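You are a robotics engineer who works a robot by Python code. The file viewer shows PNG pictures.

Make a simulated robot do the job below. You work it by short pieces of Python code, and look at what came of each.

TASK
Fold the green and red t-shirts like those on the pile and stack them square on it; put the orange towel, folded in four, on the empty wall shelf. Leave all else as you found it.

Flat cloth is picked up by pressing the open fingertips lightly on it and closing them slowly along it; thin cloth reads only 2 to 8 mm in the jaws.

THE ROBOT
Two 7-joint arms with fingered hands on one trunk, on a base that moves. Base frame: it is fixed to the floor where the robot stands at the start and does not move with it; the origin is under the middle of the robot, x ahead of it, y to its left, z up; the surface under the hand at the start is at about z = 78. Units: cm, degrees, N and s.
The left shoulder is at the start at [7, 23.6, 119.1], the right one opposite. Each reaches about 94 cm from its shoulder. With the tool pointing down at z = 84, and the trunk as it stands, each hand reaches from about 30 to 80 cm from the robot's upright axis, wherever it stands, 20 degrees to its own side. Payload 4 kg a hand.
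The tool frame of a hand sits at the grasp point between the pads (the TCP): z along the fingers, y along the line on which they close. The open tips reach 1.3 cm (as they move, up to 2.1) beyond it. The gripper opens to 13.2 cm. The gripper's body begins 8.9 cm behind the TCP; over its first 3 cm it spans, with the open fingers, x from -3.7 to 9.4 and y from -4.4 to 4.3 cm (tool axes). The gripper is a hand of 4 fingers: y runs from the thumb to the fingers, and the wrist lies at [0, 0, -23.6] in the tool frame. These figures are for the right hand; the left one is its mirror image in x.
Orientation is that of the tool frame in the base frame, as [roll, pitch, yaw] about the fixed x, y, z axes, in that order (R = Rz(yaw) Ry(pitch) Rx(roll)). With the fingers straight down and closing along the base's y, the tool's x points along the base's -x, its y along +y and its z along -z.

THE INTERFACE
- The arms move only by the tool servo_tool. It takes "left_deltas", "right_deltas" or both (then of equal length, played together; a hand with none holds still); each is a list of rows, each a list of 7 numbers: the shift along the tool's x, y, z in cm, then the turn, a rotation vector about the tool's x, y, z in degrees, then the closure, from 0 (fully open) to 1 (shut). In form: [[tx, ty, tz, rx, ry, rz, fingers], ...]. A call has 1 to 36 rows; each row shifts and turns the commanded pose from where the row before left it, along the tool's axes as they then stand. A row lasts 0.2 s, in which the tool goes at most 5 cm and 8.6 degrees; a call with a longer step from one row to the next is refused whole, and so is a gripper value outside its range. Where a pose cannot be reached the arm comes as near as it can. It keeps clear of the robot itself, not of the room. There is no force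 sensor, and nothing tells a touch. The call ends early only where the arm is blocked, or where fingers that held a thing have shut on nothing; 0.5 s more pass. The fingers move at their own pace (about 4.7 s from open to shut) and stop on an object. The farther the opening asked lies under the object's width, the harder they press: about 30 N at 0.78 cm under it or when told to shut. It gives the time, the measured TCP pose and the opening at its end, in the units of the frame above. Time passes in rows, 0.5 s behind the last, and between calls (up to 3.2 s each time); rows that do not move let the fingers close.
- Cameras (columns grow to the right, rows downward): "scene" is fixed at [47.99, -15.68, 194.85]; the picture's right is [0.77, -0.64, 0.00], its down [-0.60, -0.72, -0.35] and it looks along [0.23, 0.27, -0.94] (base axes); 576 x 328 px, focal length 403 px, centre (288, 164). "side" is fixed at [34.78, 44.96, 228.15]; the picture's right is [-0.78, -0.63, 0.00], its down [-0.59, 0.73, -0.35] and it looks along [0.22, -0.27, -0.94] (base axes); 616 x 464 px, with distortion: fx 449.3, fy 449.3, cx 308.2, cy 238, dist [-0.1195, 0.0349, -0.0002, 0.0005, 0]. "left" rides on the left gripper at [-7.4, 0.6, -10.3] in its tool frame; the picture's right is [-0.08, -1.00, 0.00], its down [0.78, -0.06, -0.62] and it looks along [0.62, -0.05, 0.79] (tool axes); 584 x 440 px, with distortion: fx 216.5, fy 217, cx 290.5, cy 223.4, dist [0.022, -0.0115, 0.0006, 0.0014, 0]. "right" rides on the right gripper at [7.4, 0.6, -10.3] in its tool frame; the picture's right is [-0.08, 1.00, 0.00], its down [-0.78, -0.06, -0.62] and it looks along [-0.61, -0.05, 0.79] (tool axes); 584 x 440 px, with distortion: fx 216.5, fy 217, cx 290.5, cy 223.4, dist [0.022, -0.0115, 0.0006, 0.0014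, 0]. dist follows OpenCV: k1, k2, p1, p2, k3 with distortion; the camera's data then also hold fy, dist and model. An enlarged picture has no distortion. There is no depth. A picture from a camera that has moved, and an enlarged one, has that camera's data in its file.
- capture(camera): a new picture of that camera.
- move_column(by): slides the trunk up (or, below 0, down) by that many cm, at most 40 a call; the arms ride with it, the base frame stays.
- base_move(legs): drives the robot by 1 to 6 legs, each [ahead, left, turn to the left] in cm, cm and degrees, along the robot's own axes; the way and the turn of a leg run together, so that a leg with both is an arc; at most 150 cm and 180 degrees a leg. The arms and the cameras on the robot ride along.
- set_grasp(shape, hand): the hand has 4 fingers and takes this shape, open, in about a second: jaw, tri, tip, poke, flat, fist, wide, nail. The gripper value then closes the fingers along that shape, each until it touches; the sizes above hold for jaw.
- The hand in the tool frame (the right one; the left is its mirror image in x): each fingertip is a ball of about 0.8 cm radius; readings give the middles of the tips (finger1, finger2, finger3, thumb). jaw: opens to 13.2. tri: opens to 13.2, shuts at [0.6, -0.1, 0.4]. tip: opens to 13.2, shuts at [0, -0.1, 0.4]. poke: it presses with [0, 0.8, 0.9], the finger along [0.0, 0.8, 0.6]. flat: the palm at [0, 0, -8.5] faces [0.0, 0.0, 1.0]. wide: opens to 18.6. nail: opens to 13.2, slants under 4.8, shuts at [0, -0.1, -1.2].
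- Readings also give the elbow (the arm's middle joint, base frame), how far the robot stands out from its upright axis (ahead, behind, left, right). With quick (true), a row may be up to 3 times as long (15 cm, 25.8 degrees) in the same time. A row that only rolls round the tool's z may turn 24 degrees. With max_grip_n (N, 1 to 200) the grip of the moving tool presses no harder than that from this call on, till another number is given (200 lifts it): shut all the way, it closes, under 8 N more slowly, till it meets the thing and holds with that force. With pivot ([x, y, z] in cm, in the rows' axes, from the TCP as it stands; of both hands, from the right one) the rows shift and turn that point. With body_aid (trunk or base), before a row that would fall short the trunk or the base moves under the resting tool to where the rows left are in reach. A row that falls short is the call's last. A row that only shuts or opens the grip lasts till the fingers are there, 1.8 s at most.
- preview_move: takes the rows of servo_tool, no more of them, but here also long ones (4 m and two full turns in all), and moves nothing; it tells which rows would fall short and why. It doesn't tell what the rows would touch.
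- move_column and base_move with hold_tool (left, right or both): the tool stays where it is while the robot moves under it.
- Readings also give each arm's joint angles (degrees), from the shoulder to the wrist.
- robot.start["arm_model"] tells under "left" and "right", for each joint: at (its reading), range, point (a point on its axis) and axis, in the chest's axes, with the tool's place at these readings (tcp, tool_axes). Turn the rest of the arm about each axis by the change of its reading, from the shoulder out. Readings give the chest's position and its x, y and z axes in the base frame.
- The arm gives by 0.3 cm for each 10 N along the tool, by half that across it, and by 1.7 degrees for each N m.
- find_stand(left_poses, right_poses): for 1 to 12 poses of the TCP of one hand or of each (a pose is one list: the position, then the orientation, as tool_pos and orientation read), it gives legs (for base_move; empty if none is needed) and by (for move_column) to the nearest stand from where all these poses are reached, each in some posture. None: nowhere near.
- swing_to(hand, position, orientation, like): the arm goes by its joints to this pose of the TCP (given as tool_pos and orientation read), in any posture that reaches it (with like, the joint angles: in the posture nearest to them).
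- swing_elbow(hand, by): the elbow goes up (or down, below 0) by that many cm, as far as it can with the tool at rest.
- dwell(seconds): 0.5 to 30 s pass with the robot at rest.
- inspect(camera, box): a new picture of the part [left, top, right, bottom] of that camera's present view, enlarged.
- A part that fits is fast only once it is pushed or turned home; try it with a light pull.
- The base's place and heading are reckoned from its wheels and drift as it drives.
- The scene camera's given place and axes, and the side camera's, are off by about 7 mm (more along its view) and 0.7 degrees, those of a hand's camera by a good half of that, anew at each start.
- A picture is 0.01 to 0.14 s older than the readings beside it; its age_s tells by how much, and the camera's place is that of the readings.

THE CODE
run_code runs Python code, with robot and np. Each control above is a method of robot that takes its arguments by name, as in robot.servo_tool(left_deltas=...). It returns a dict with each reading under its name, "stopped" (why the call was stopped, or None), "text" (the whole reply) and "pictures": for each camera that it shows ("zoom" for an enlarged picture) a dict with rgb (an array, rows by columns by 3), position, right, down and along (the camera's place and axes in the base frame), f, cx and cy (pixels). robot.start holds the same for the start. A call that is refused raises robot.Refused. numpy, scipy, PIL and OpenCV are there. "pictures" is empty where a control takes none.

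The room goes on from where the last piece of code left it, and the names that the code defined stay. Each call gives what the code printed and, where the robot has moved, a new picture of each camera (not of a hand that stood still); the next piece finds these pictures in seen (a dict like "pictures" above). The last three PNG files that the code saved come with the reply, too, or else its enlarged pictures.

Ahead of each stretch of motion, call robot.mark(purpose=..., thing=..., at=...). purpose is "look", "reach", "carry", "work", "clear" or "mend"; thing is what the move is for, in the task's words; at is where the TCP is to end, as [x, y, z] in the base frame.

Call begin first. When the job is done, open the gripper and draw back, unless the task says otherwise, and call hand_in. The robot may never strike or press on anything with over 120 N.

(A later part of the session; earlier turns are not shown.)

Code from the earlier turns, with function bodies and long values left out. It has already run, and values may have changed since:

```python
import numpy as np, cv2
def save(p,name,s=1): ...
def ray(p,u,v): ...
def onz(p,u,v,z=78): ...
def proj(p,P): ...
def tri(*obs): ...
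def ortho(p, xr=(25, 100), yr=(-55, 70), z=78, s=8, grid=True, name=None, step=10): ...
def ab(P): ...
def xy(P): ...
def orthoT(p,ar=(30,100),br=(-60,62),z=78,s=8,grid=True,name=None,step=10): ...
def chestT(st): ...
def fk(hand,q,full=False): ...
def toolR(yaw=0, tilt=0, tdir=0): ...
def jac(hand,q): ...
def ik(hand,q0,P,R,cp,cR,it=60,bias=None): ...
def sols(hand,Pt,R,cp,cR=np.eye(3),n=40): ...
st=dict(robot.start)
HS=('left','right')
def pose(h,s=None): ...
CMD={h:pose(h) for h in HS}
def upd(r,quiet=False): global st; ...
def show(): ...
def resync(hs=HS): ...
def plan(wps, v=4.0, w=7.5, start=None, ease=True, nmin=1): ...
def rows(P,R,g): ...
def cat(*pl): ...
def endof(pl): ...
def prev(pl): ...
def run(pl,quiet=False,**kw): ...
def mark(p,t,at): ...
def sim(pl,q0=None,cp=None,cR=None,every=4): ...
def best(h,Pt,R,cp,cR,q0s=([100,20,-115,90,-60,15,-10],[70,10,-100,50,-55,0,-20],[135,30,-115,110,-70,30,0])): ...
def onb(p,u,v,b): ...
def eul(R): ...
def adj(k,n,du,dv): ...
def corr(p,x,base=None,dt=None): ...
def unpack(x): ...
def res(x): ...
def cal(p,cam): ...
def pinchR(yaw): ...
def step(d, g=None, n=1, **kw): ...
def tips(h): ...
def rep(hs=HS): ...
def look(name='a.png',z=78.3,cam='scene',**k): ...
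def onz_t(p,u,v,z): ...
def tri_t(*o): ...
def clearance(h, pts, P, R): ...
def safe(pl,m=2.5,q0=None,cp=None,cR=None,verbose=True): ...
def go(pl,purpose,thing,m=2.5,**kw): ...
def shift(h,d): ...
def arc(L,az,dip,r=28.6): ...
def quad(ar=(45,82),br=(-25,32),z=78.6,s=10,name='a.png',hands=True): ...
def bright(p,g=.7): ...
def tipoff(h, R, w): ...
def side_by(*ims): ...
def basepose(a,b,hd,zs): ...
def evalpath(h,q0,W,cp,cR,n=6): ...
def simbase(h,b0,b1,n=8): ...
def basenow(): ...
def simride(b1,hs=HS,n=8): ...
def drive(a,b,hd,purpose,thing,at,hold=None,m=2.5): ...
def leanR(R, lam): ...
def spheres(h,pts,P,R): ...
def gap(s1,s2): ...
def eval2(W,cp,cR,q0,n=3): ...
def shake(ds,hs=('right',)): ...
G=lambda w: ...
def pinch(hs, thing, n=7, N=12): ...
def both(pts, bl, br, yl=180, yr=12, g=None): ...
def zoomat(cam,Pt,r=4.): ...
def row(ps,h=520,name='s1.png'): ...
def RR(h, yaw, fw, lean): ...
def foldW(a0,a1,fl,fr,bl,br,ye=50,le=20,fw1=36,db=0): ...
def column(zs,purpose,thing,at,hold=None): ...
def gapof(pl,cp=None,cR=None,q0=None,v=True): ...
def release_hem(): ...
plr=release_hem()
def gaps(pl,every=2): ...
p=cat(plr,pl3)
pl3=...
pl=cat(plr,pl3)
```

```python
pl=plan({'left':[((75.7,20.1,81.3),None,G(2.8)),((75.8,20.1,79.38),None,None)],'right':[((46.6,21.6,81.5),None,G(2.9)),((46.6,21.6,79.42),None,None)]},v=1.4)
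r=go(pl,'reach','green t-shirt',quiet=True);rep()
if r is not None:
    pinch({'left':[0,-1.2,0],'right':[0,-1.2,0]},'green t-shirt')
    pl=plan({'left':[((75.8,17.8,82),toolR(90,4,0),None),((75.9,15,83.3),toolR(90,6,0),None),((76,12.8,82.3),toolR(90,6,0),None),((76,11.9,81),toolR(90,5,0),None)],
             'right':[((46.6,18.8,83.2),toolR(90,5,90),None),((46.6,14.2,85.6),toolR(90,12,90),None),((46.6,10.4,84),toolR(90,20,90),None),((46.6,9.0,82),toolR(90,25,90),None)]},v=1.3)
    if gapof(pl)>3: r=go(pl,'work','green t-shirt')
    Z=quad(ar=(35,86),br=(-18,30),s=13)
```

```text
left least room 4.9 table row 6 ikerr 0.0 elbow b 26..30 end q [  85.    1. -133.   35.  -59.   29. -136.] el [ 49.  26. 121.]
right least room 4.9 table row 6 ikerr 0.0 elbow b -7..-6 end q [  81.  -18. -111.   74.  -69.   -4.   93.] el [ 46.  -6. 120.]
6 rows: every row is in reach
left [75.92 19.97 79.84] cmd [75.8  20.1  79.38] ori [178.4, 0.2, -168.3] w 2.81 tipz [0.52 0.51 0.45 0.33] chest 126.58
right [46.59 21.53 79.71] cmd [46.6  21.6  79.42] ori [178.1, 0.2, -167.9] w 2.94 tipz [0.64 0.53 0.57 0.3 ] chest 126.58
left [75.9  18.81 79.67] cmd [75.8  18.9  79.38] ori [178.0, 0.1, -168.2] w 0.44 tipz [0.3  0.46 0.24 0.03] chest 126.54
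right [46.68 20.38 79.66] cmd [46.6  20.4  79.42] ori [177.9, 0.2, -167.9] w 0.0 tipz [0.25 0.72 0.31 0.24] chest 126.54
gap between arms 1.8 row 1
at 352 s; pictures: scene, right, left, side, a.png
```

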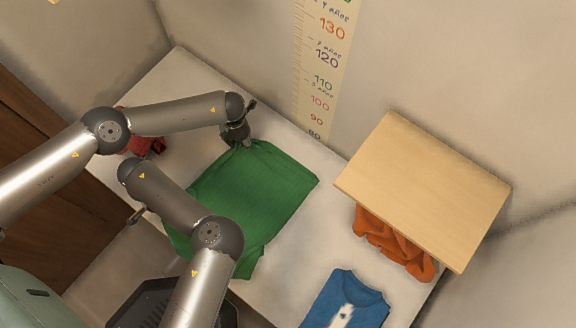

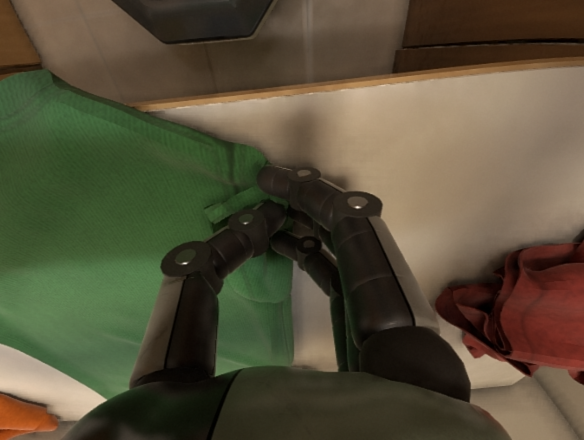

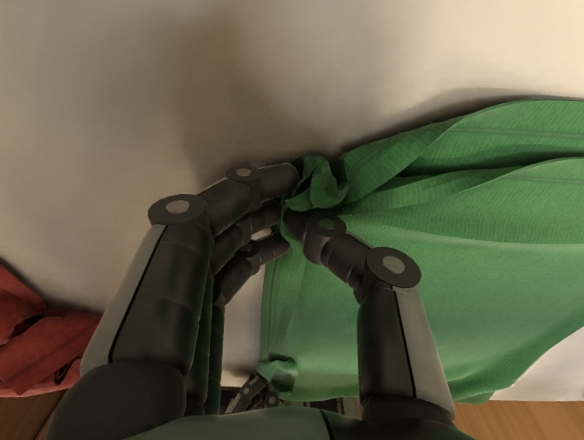

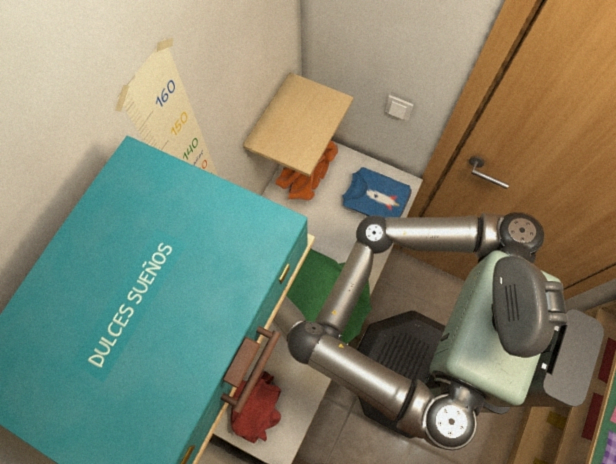

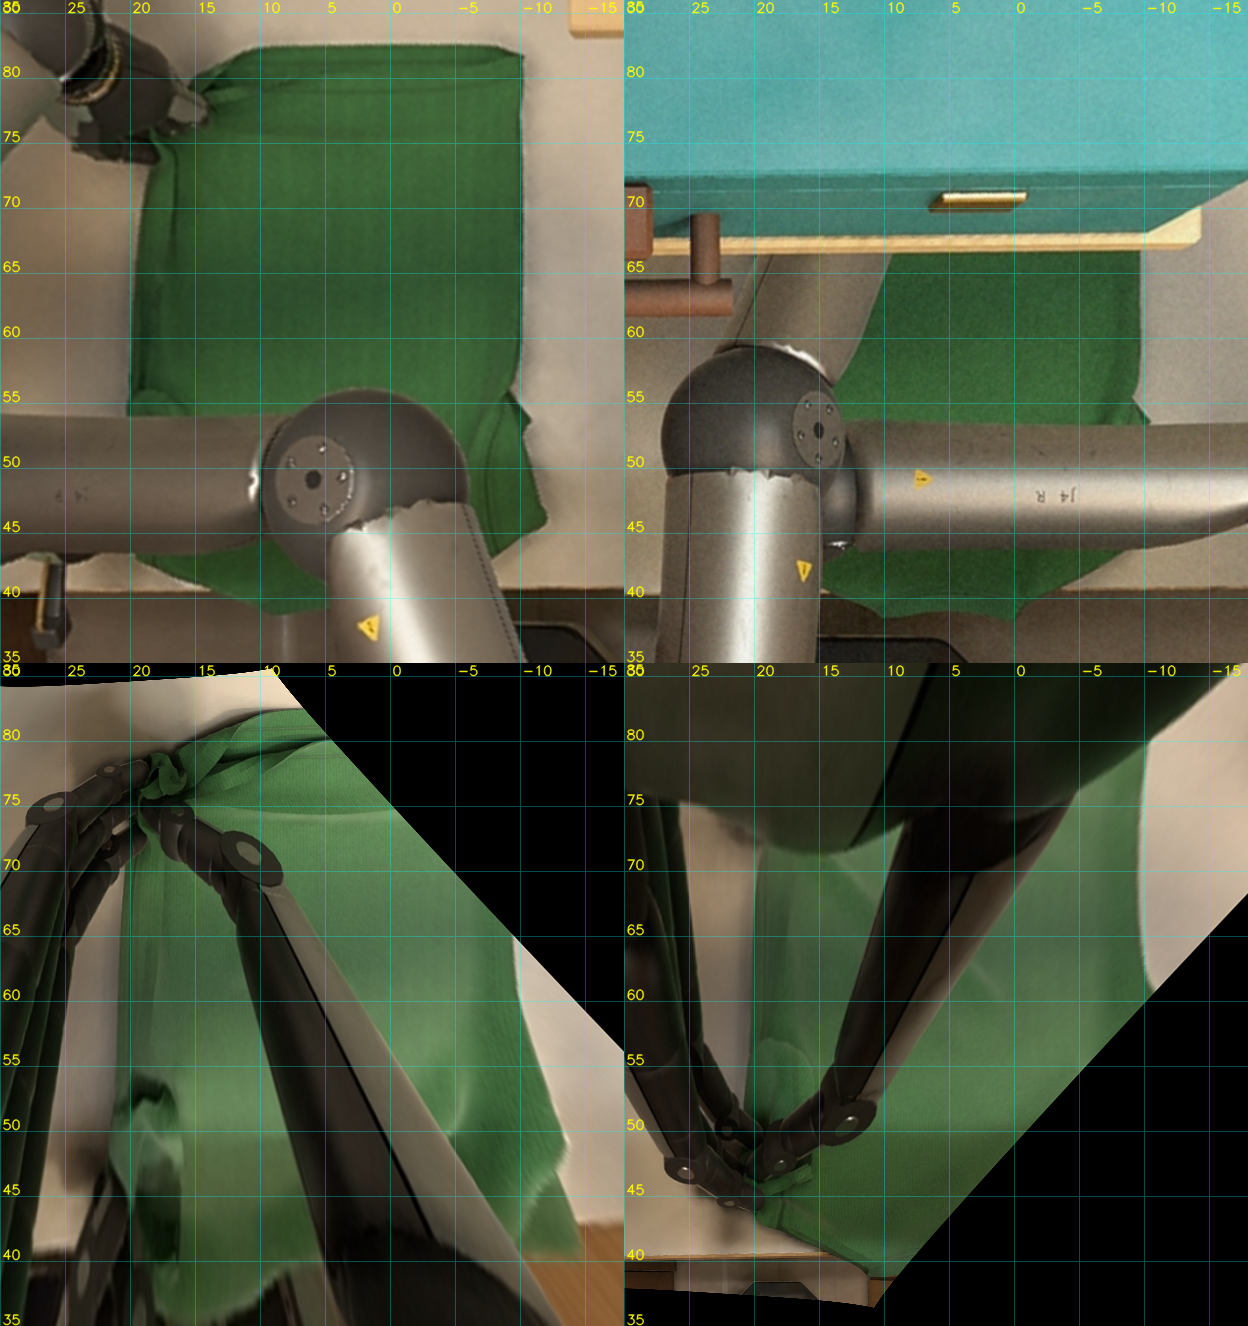

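```python
gaps(pl,1)
if gapof(pl)>1.5:
    r=go(pl,'work','green t-shirt')
    Z=quad(ar=(35,86),br=(-18,30),s=13)
    row([Z['left'],Z['right']],h=700)
```

```text
1 1.8 [ 54.  23. 119.   5.] [ 47.  19. 112.   5.] [ 49.  25. 122.] [ 47.  -8. 121.] [  85.    1. -132.   36.  -59.   28. -134.]
2 2.8 [ 54.  25. 121.   5.] [ 47.  18. 113.   5.] [ 49.  27. 123.] [ 47.  -9. 121.] [  87.    4. -129.   42.  -59.   24. -133.]
3 3.9 [ 54.  26. 121.   5.] [ 47.  17. 114.   5.] [ 49.  28. 124.] [ 48. -10. 122.] [  89.    6. -127.   46.  -59.   21. -132.]
4 5.0 [ 54.  26. 122.   5.] [ 47.  16. 115.   5.] [ 49.  29. 124.] [ 48. -11. 122.] [  89.    7. -126.   49.  -58.   19. -131.]
5 5.8 [ 58.  24. 120.   5.] [ 47.  14. 115.   5.] [ 49.  29. 125.] [ 49. -13. 122.] [  90.    7. -125.   50.  -58.   18. -130.]
6 6.6 [ 58.  23. 120.   5.] [ 48.  12. 116.   5.] [ 49.  29. 125.] [ 49. -15. 123.] [  90.    7. -125.   51.  -58.   17. -129.]
7 7.7 [ 58.  23. 121.   5.] [ 48.  10. 116.   5.] [ 49.  29. 125.] [ 49. -17. 123.] [  91.    7. -124.   52.  -58.   17. -128.]
8 8.8 [ 58.  22. 121.   5.] [ 48.   8. 116.   5.] [ 50.  28. 125.] [ 49. -19. 123.] [  91.    6. -124.   52.  -58.   16. -128.]
9 10.2 [ 58.  22. 121.   5.] [ 48.   6. 116.   5.] [ 50.  28. 125.] [ 49. -22. 122.] [  90.    5. -124.   51.  -59.   16. -128.]
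10 11.5 [ 62.  18. 118.   5.] [ 48.   3. 115.   5.] [ 49.  27. 125.] [ 49. -24. 122.] [  90.    4. -124.   50.  -58.   16. -127.]
11 12.7 [ 62.  18. 118.   5.] [ 48.   1. 114.   5.] [ 49.  26. 124.] [ 48. -27. 121.] [  89.    3. -124.   48.  -58.   17. -127.]
12 14.0 [ 62.  17. 117.   5.] [ 49.  -1. 113.   5.] [ 49.  25. 124.] [ 48. -29. 120.] [  88.    1. -125.   46.  -58.   18. -128.]
13 15.2 [ 62.  16. 117.   5.] [ 49.  -4. 111.   5.] [ 49.  24. 123.] [ 47. -31. 119.] [  87.   -0. -126.   43.  -58.   19. -128.]
14 15.8 [ 62.  16. 116.   5.] [ 49.  -5. 110.   5.] [ 49.  24. 123.] [ 46. -31. 118.] [  87.   -1. -126.   42.  -58.   20. -128.]
gap between arms 1.8 row 1
left least room 5.4 table row 1 ikerr 0.0 elbow b 24..29 end q [  87.   -1. -126.   42.  -58.   20. -128.] el [ 49.  24. 123.]
right least room 5.6 table row 1 ikerr 0.0 elbow b -31..-8 end q [  77.   24. -106.  112.  -48.  -15.   79.] el [ 46. -31. 118.]
14 rows: every row is in reach
left P [75.99 11.87 81.09] cmd [76.  11.9 81. ] z [ 0.09 -0.   -1.  ] y [ 0.  1. -0.] w 0.28 q [  88.    0. -124.   45.  -59.   17. -128.] el [ 49.  25. 123.]
right P [46.6   9.08 82.07] cmd [46.6  9.  82. ] z [-0.    0.42 -0.91] y [-0.    0.91  0.42] w 0.0 q [  78.   25. -106.  113.  -48.  -15.   79.] el [ 46. -31. 118.]
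t 359.8 chest [7.07, 5.49, 126.16] base [6.79, 5.7, 11.6] out [77.0, 29.0, 31.0, 42.0]
at 360 s; pictures: scene, right, left, side, a.png, s1.png
```

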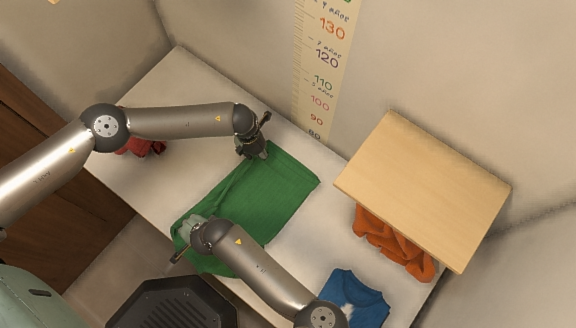

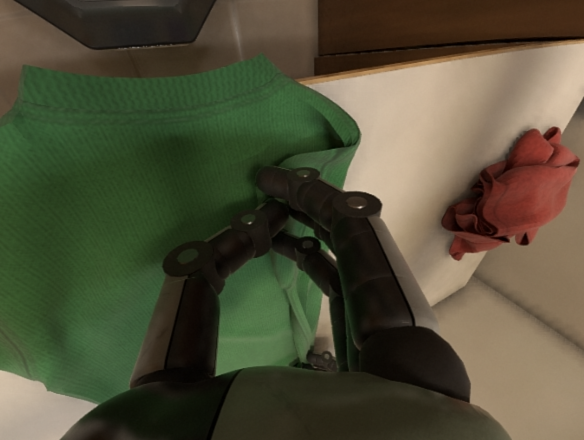

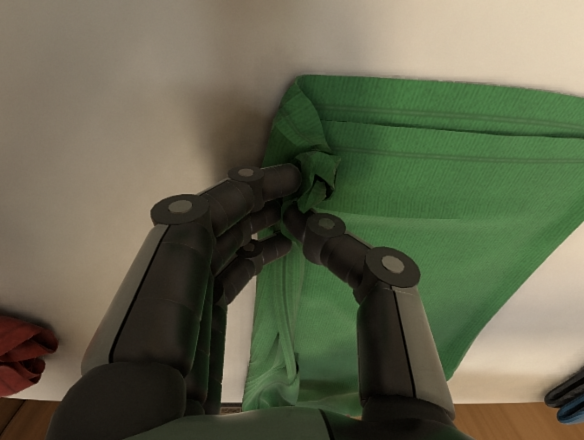

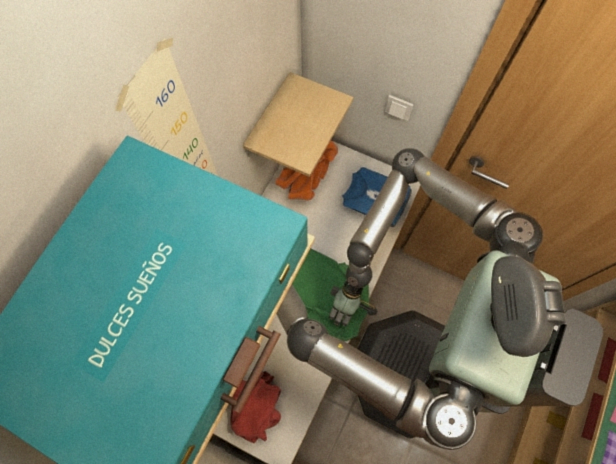

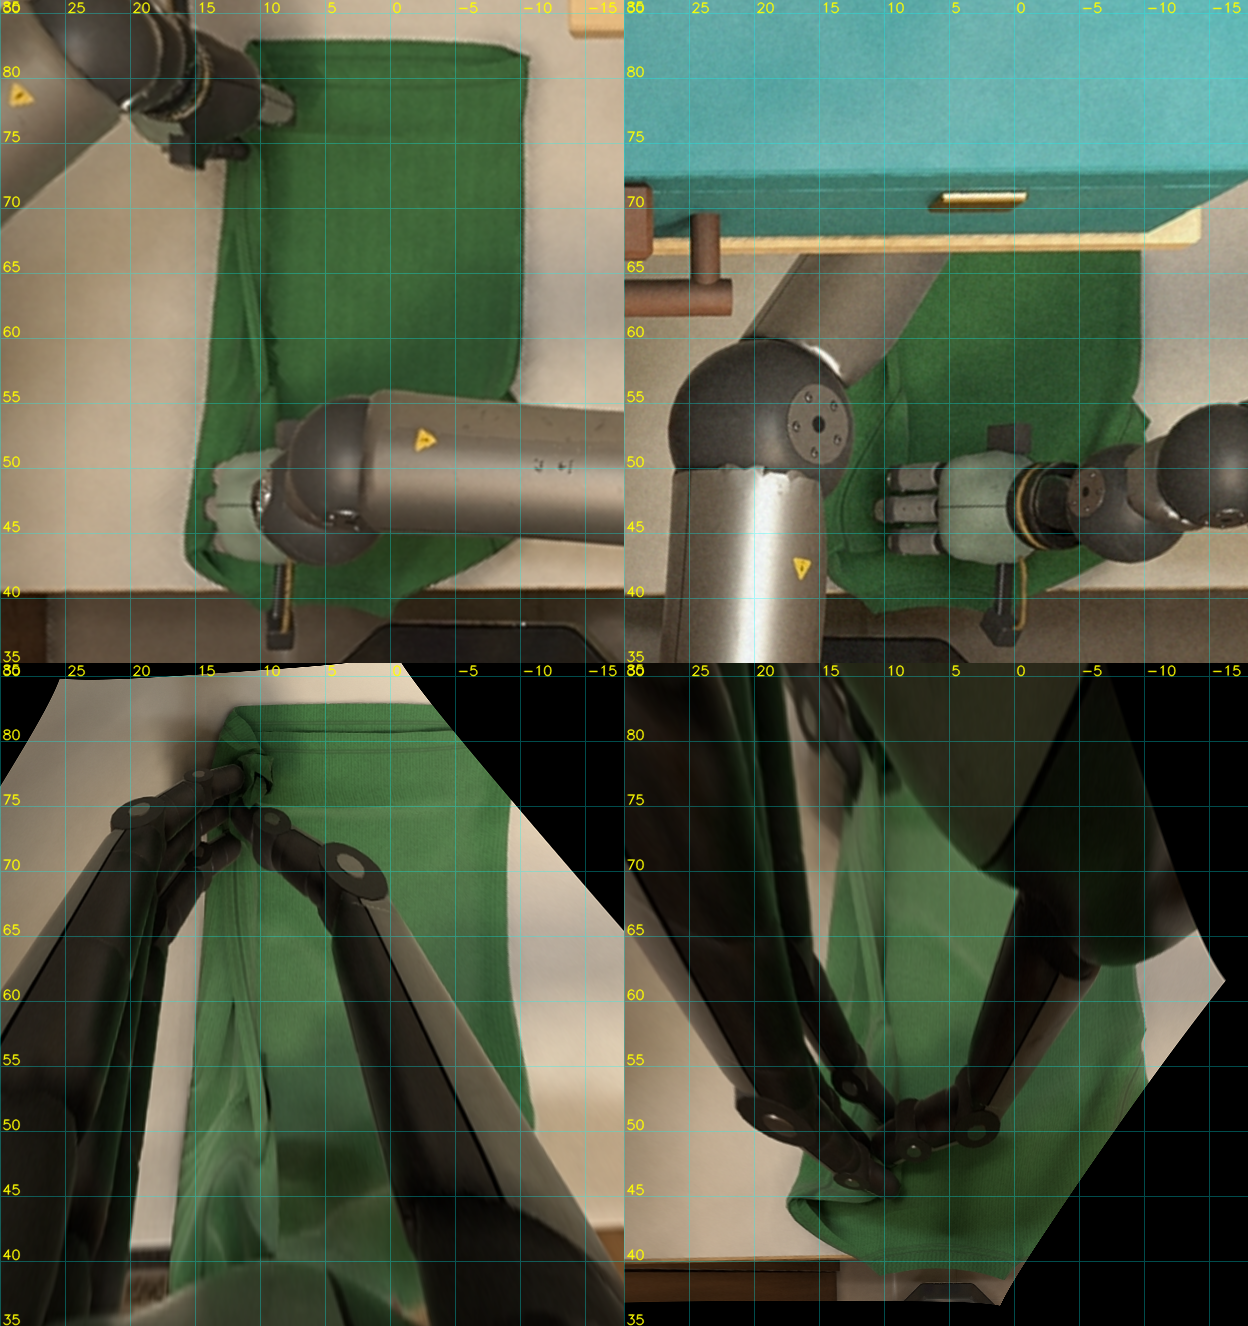

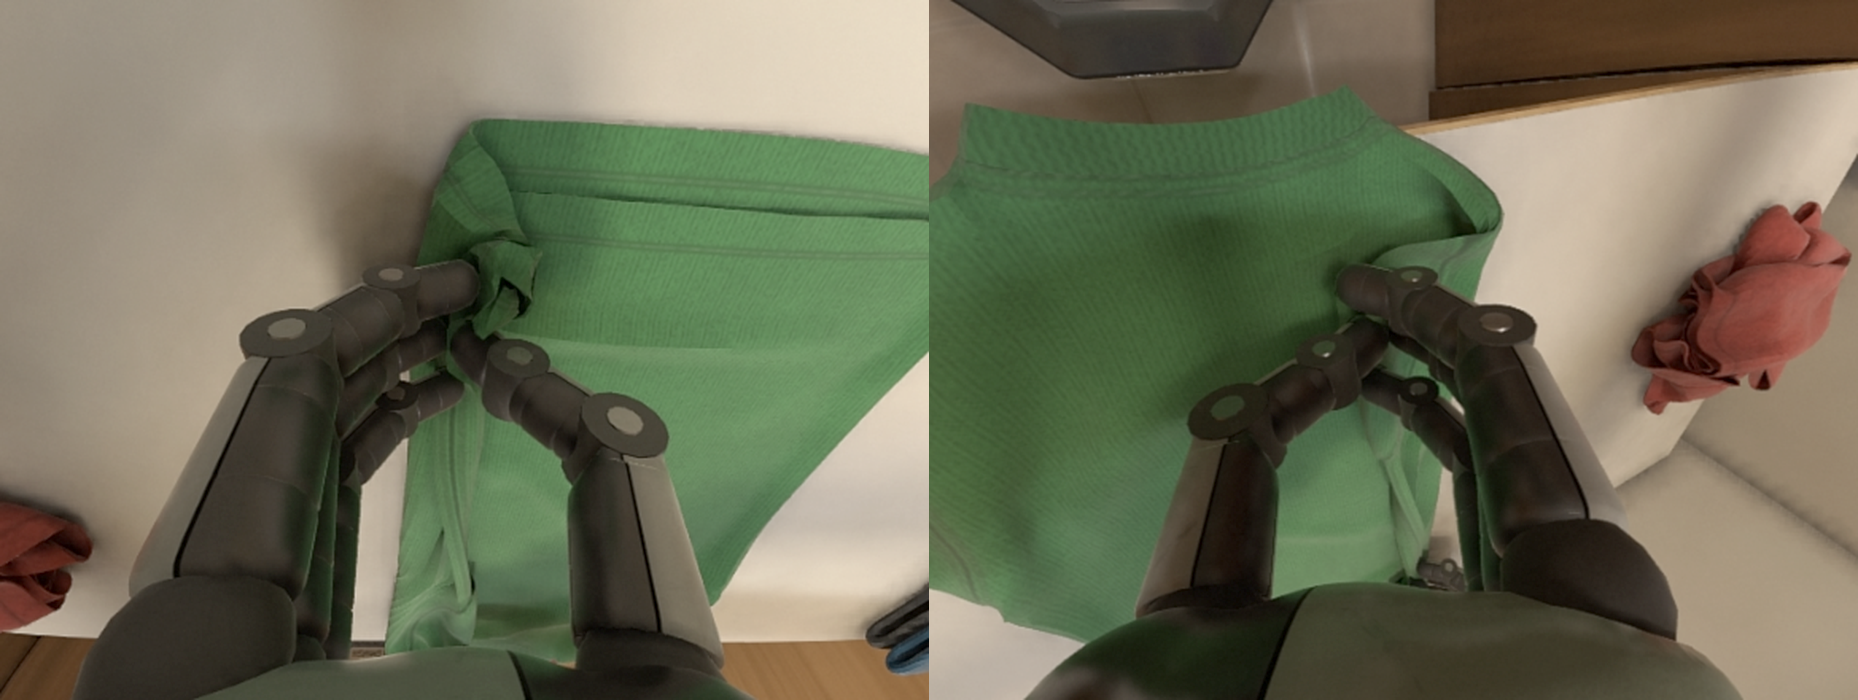

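```python
pl=plan({'left':[((76.4,12.3,80.6),None,None),((76.6,13.0,80.2),None,None)],
         'right':[((46.4,7.2,81.8),toolR(90,28,90),None),((46.2,5.6,81.0),toolR(90,30,90),None)]},v=1.0)
r=go(pl,'work','green t-shirt')
Z=quad(ar=(35,86),br=(-18,30),s=13)
row([zoomat('right',pose('right')[0],7),zoomat('left',pose('left')[0],7)],h=600)
```

```text
left least room 5.7 table row 5 ikerr 0.0 elbow b 24..24 end q [  86.   -1. -126.   39.  -58.   20. -131.] el [ 49.  24. 122.]
right least room 5.4 table row 5 ikerr 0.0 elbow b -37..-32 end q [  75.   34. -108.  115.  -41.  -14.   70.] el [ 44. -37. 117.]
5 rows: every row is in reach
left P [76.6  12.95 80.37] cmd [76.6 13.  80.2] z [ 0.09 -0.   -1.  ] y [ 0.  1. -0.] w 0.0 q [  86.    0. -125.   42.  -58.   18. -130.] el [ 49.  25. 122.]
right P [46.2   5.61 81.09] cmd [46.2  5.6 81. ] z [-0.    0.5  -0.87] y [-0.    0.87  0.5 ] w 0.0 q [  75.   34. -107.  116.  -41.  -15.   70.] el [ 43. -37. 117.]
t 361.4 chest [7.05, 5.45, 126.16] base [6.79, 5.7, 11.6] out [78.0, 29.0, 30.0, 48.0]
at 362 s; pictures: scene, right, left, side, a.png, s1.png
```

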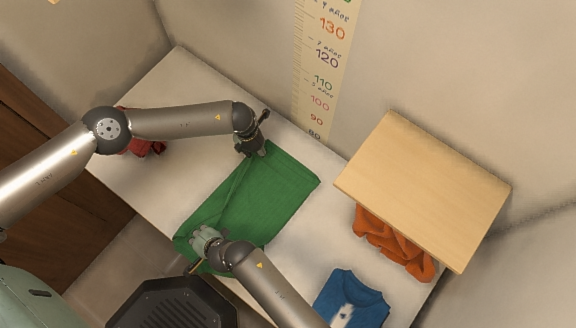

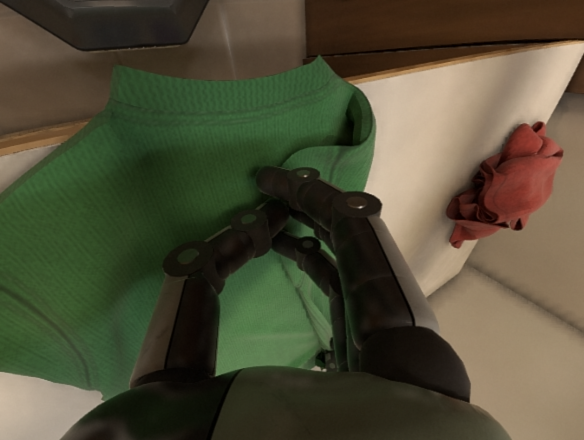

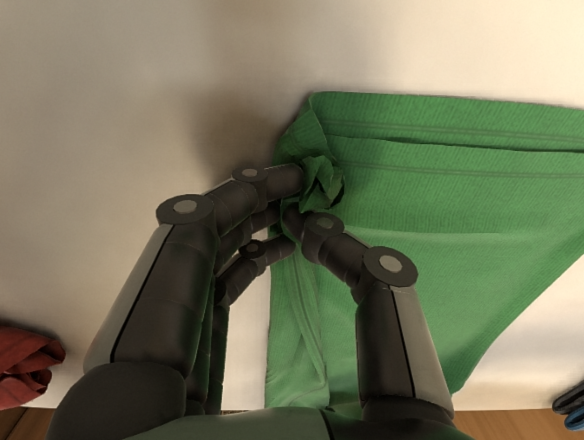

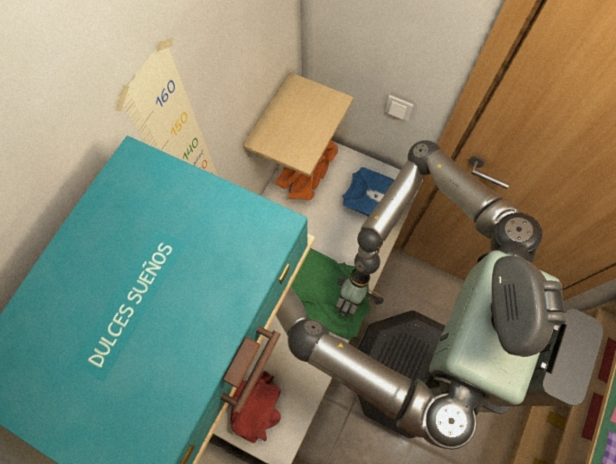

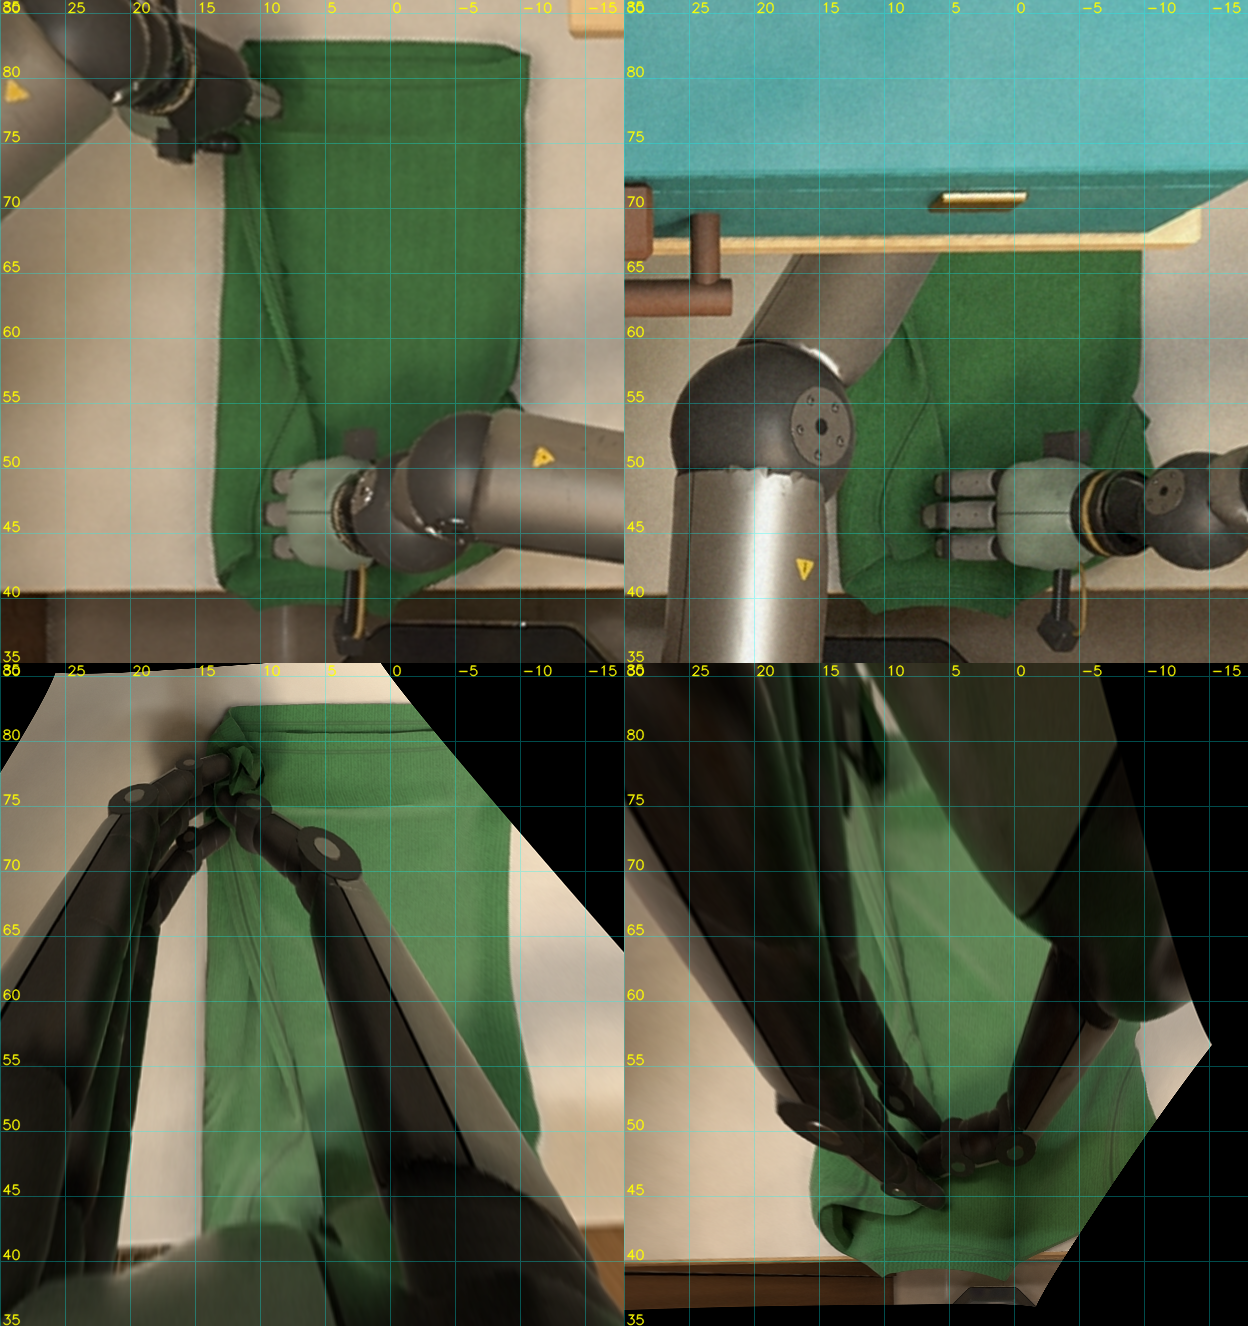

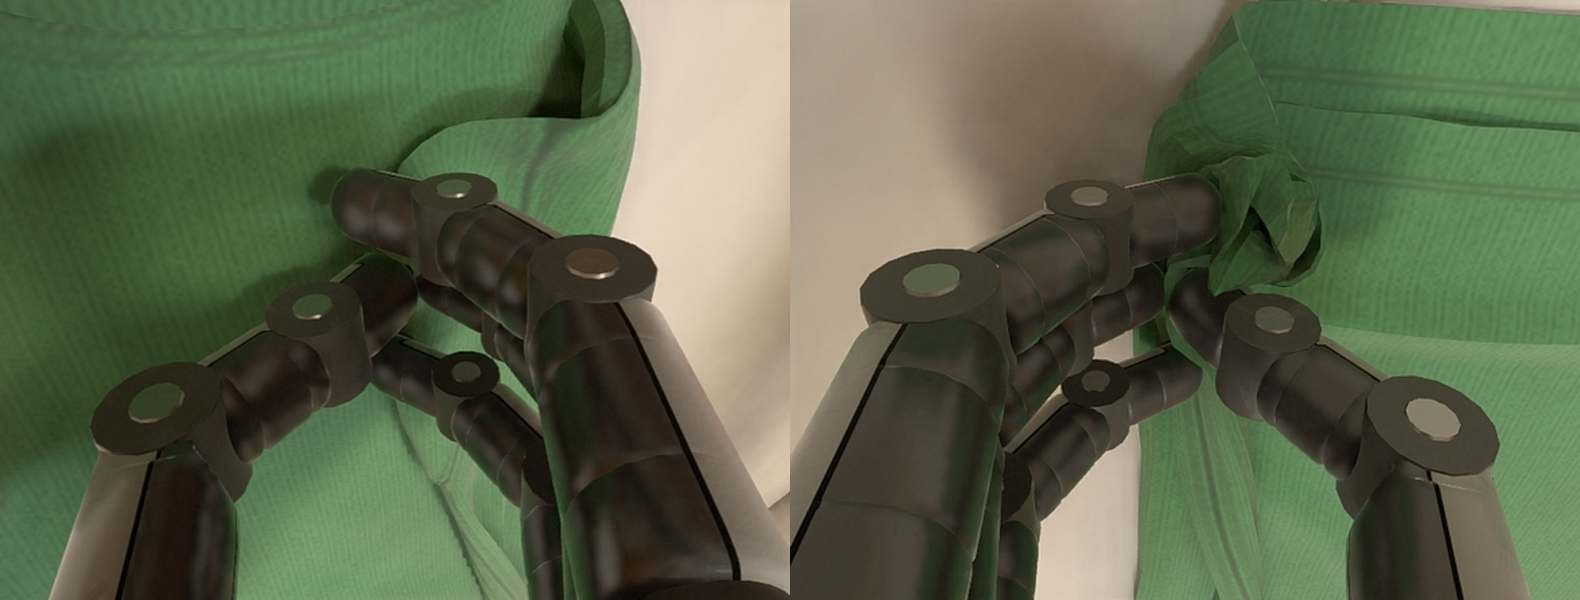

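```python
def rel_left():
    pl=plan({'left':[((76.6,11.9,80.3),None,G(2.4))],'right':[((46.2,4.4,81.2),None,G(2.2))]},nmin=5,ease=False)
    pl2=plan({'left':[((77.3,8.6,80.3),None,G(2.8)),((77,8,83),toolR(90,10,0),None)],'right':[((46.2,2,82.2),None,G(2.8)),((46.2,0.5,85),toolR(90,22,90),None)]},v=1.3,start=endof(pl))
    return cat(pl,pl2)
plr=rel_left()
pl3=plan({'left':[((72,14,89),toolR(130,15),None),((60,13,90),toolR(185,15),None),((50,-2,88),toolR(235,8),None),((47,-10.4,84),pinchR(270),None)],
          'right':[((49,-6,90),toolR(130,12,45),None),((60,-8,89),toolR(185,20),None),((72,-8,87),toolR(235,15),None),((75,-8.8,84),toolR(270,8),None)]},v=4,w=8,start=endof(plr))
p=cat(plr,pl3);gapof(p);safe(p)
for bb,hd in ((4.2,0),(8,0),(10,0),(6,8),(8,10),(4,12)):
  for a1 in (73,76):
    cp,cR=basepose(7.8,bb,hd,126)
    W={'right':[((a1,-8.8,84),toolR(270,8)),((a1,-8.8,79.4),pinchR(270)),((a1,-4,82),toolR(270,5))],'left':[((47,-10.4,84),pinchR(270)),((47,-10.4,79.4),pinchR(270)),((47,2,82),toolR(270,25,270))]}
    o=eval2(W,cp,cR,{'right':np.array([88,3,-126,45,-59,20,-130]),'left':np.array([83,-15,-108,78,-70,-3,95])});print(bb,hd,a1,o[0],round(o[1],2),round(o[2],1))
```

```text
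gap between arms 4.2 row 37
left least room 5.7 table row 1 ikerr 0.0 elbow b 18..40 end q [ 78.  -9. -97.  84. -82. -12.  93.] el [ 48.  19. 119.]
right least room 4.3 wallshelf row 37 ikerr 0.0 elbow b -40..-22 end q [  99.    7. -137.   65.  -46.   19. -115.] el [ 49. -22. 129.]
4.2 0 73 (np.float64(3.64589450826354), 'wallshelf') 0.01 3.9
4.2 0 76 (np.float64(3.4003602930595136), 'wallshelf') 0.01 0.3
8 0 73 (np.float64(3.836759014017561), 'wallshelf') 0.02 4.0
8 0 76 (np.float64(3.5542903071557603), 'wallshelf') 0.02 1.3
10 0 73 (np.float64(3.9802759620749004), 'wallshelf') 0.02 4.0
10 0 76 (np.float64(3.6896252704080297), 'wallshelf') 0.02 1.5
6 8 73 (np.float64(2.5702413811277323), 'wallshelf') 0.02 6.2
6 8 76 (np.float64(2.091659722049526), 'wallshelf') 0.02 5.6
8 10 73 (np.float64(2.4822522103483777), 'wallshelf') 1.43 7.5
8 10 76 (np.float64(1.9870576253456962), 'wallshelf') 1.43 7.5
4 12 73 (np.float64(1.967774941036132), 'wallshelf') 0.05 7.1
4 12 76 (np.float64(1.4698137778170022), 'wallshelf') 0.05 6.9
at 362 s; pictures: none, as the robot has not moved
```

```python
r=go(p,'reach','green t-shirt')
Z=quad(ar=(35,86),br=(-20,25),s=13)
row([Z['left'],Z['right']],h=700)
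```

```text
left least room 5.7 table row 1 ikerr 0.0 elbow b 18..40 end q [ 78.  -9. -97.  84. -82. -12.  93.] el [ 48.  19. 119.]
right least room 4.3 wallshelf row 37 ikerr 0.0 elbow b -40..-22 end q [  99.    7. -137.   65.  -46.   19. -115.] el [ 49. -22. 129.]
37 rows: every row is in reach
left P [ 47.04 -10.4   84.07] cmd [ 47.  -10.4  84. ] z [ 0.   -0.03 -1.  ] y [-0.   -1.    0.03] w 2.69 q [  89.  -12. -108.   88.  -70.   -1.   99.] el [ 48.  17. 124.]
right P [75.06 -8.77 84.06] cmd [75.  -8.8 84. ] z [ 0.14  0.   -0.99] y [-0. -1. -0.] w 2.58 q [  96.   10. -128.   65.  -54.   14. -121.] el [ 49. -24. 128.]
t 370.8 chest [7.08, 5.41, 125.94] base [6.79, 5.7, 11.6] out [76.0, 29.0, 30.0, 36.0]
at 371 s; pictures: scene, right, left, side, a.png, s1.png
```

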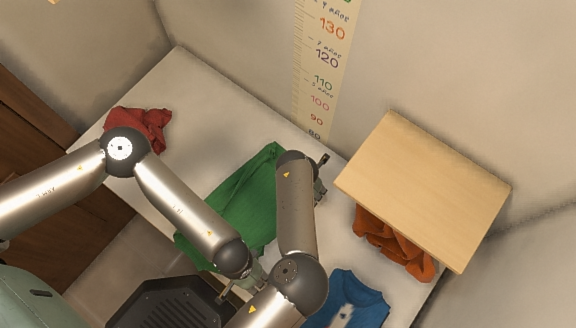

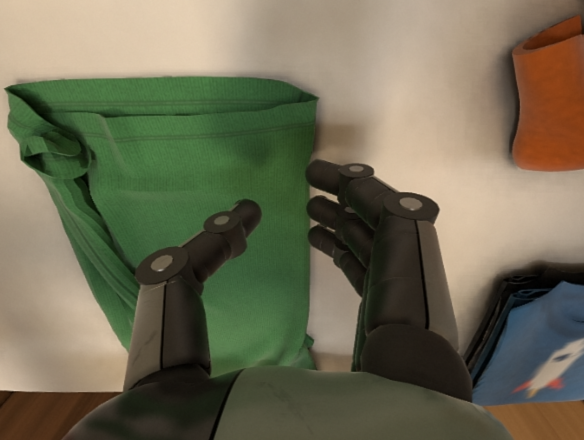

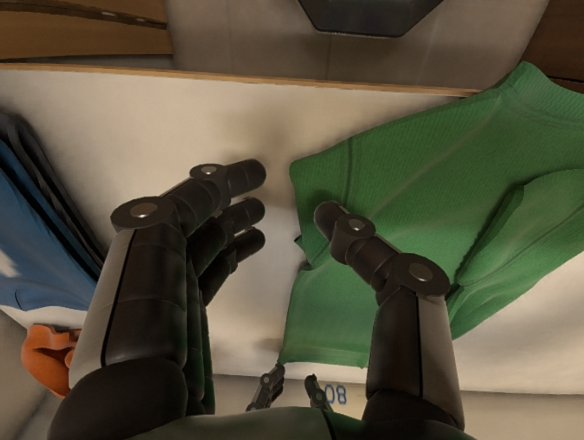

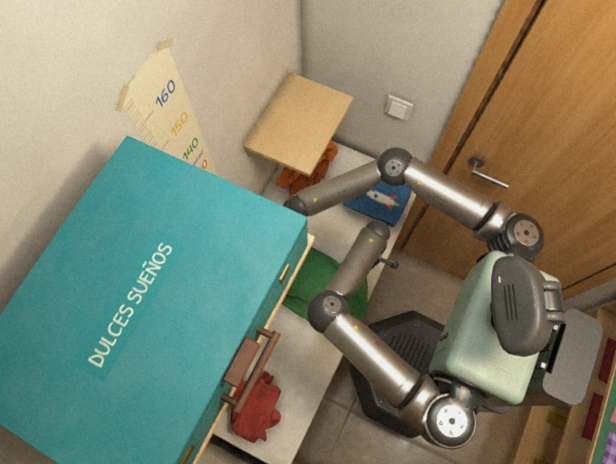

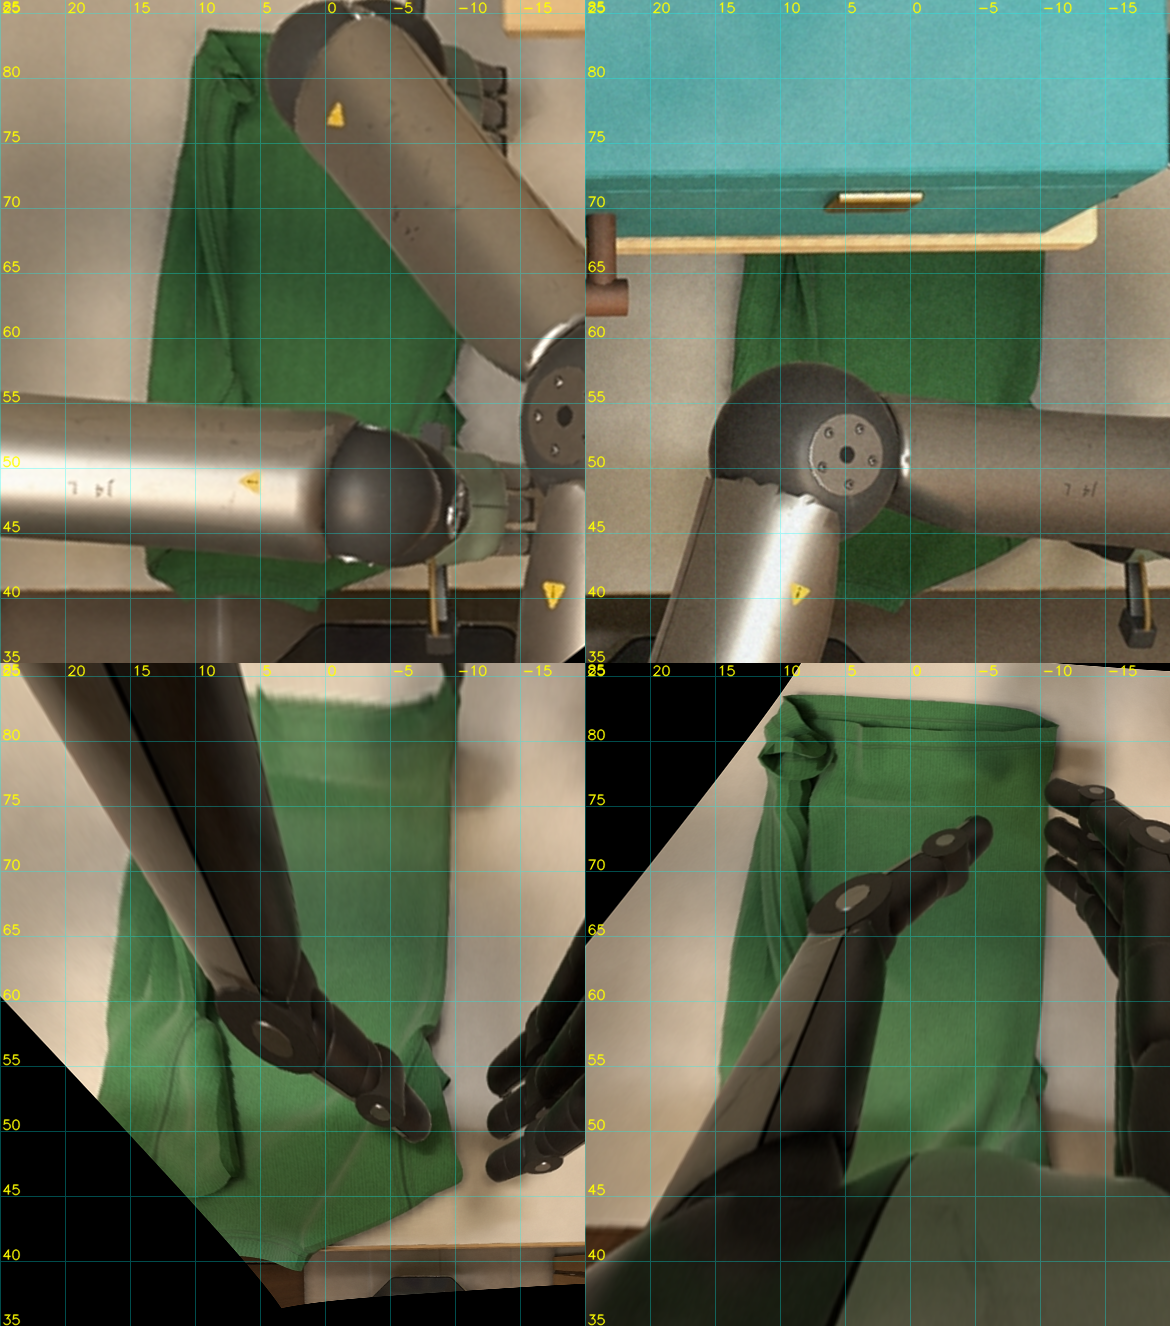

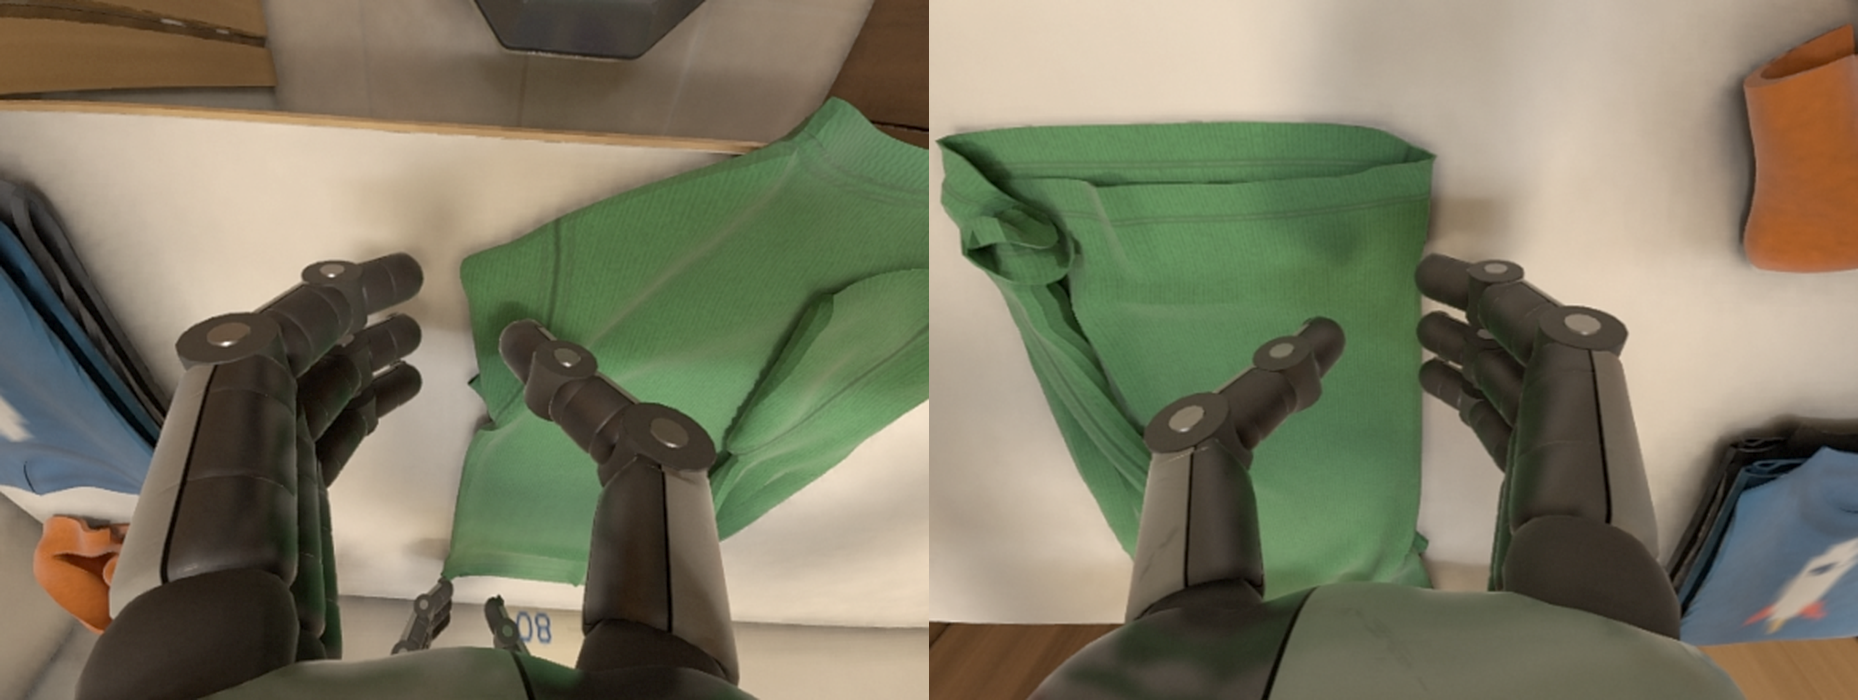

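```python
pl=plan({'left':[((47.6,-9.1,82),None,G(3.7)),((47.6,-9.0,79.35),None,None)],'right':[((76,-9.2,81.5),toolR(270,4,-20),G(3.4)),((76,-9.3,79.4),toolR(270,3,-45),None)]},v=1.3)
gapof(pl)
r=go(pl,'reach','green t-shirt',quiet=True);rep()
if r is not None:
    mark('reach','green t-shirt',(47.6,-7.4,79.35))
    step({'left':[0,1.6,0],'right':[0,1.4,0]},g={'left':1.0,'right':G(.55)},n=8,max_grip_n=9);step({'left':[0,0,0],'right':[0,0,0]},n=2);rep()
    z1=[zoomat('left',pose('left')[0],7),zoomat('right',pose('right')[0],7)]
    pl=plan({'left':[((47.6,-6,83),toolR(270,5,270),None),((47.5,-2,85),toolR(270,13,270),None),((47.4,1.5,83.5),toolR(270,22,270),None),((47.3,2.9,81.6),toolR(270,28,270),None)],
             'right':[((76,-7.5,80.3),toolR(270,4,-20),None),((76,-6.9,80.9),None,None),((76,-6.3,80.8),None,None),((76,-5.9,80.5),None,None)]},v=1.3)
    gapof(pl);r=go(pl,'work','green t-shirt')
    Z=quad(ar=(35,86),br=(-20,25),s=13)
    row(z1,h=600)
```

```text
gap between arms 3.1 row 6
left least room 4.8 table row 6 ikerr 0.0 elbow b 18..18 end q [  85.  -10. -113.   85.  -66.   -4.   95.] el [ 48.  18. 122.]
right least room 3.6 wallshelf row 1 ikerr 0.0 elbow b -23..-17 end q [  87.   -1. -136.   40.  -55.   28. -128.] el [ 49. -17. 122.]
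6 rows: every row is in reach
left [47.66 -8.88 79.78] cmd [47.6  -9.   79.35] ori [178.5, -0.2, 11.7] w 3.56 tipz [0.43 0.65 0.49 0.24] chest 126.16
right [76.21 -9.16 79.78] cmd [76.  -9.3 79.4] ori [178.1, -2.2, 12.0] w 3.22 tipz [0.5  0.66 0.55 0.48] chest 126.16
left [47.61 -7.34 79.57] cmd [47.6  -7.4  79.35] ori [178.0, -0.2, 11.7] w 0.62 tipz [0.25 0.52 0.43 0.09] chest 126.12
right [75.95 -7.92 79.61] cmd [76.  -7.9 79.4] ori [177.8, -2.1, 12.0] w 0.51 tipz [0.39 0.51 0.39 0.16] chest 126.12
gap between arms 2.4 row 1
left least room 5.5 table row 1 ikerr 0.0 elbow b 20..44 end q [  80.   33. -111.  115.  -41.  -12.   72.] el [ 45.  44. 120.]
right least room 5.1 table row 1 ikerr 0.0 elbow b -17..-16 end q [  86.   -3. -129.   39.  -59.   23. -130.] el [ 49. -16. 122.]
13 rows: every row is in reach
left P [47.29  2.93 81.65] cmd [47.3  2.9 81.6] z [ 0.   -0.47 -0.88] y [-0.   -0.88  0.47] w 0.6 q [  80.   33. -112.  116.  -40.  -13.   73.] el [ 45.  44. 120.]
right P [75.96 -5.85 80.59] cmd [76.  -5.9 80.5] z [ 0.06 -0.02 -1.  ] y [ 0.   -1.    0.02] w 0.37 q [  87.   -1. -128.   42.  -59.   21. -129.] el [ 49. -17. 123.]
t 380.4 chest [7.05, 5.57, 126.14] base [6.79, 5.7, 11.6] out [78.0, 29.0, 48.0, 30.0]
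at 380 s; pictures: scene, right, left, side, a.png, s1.png
```

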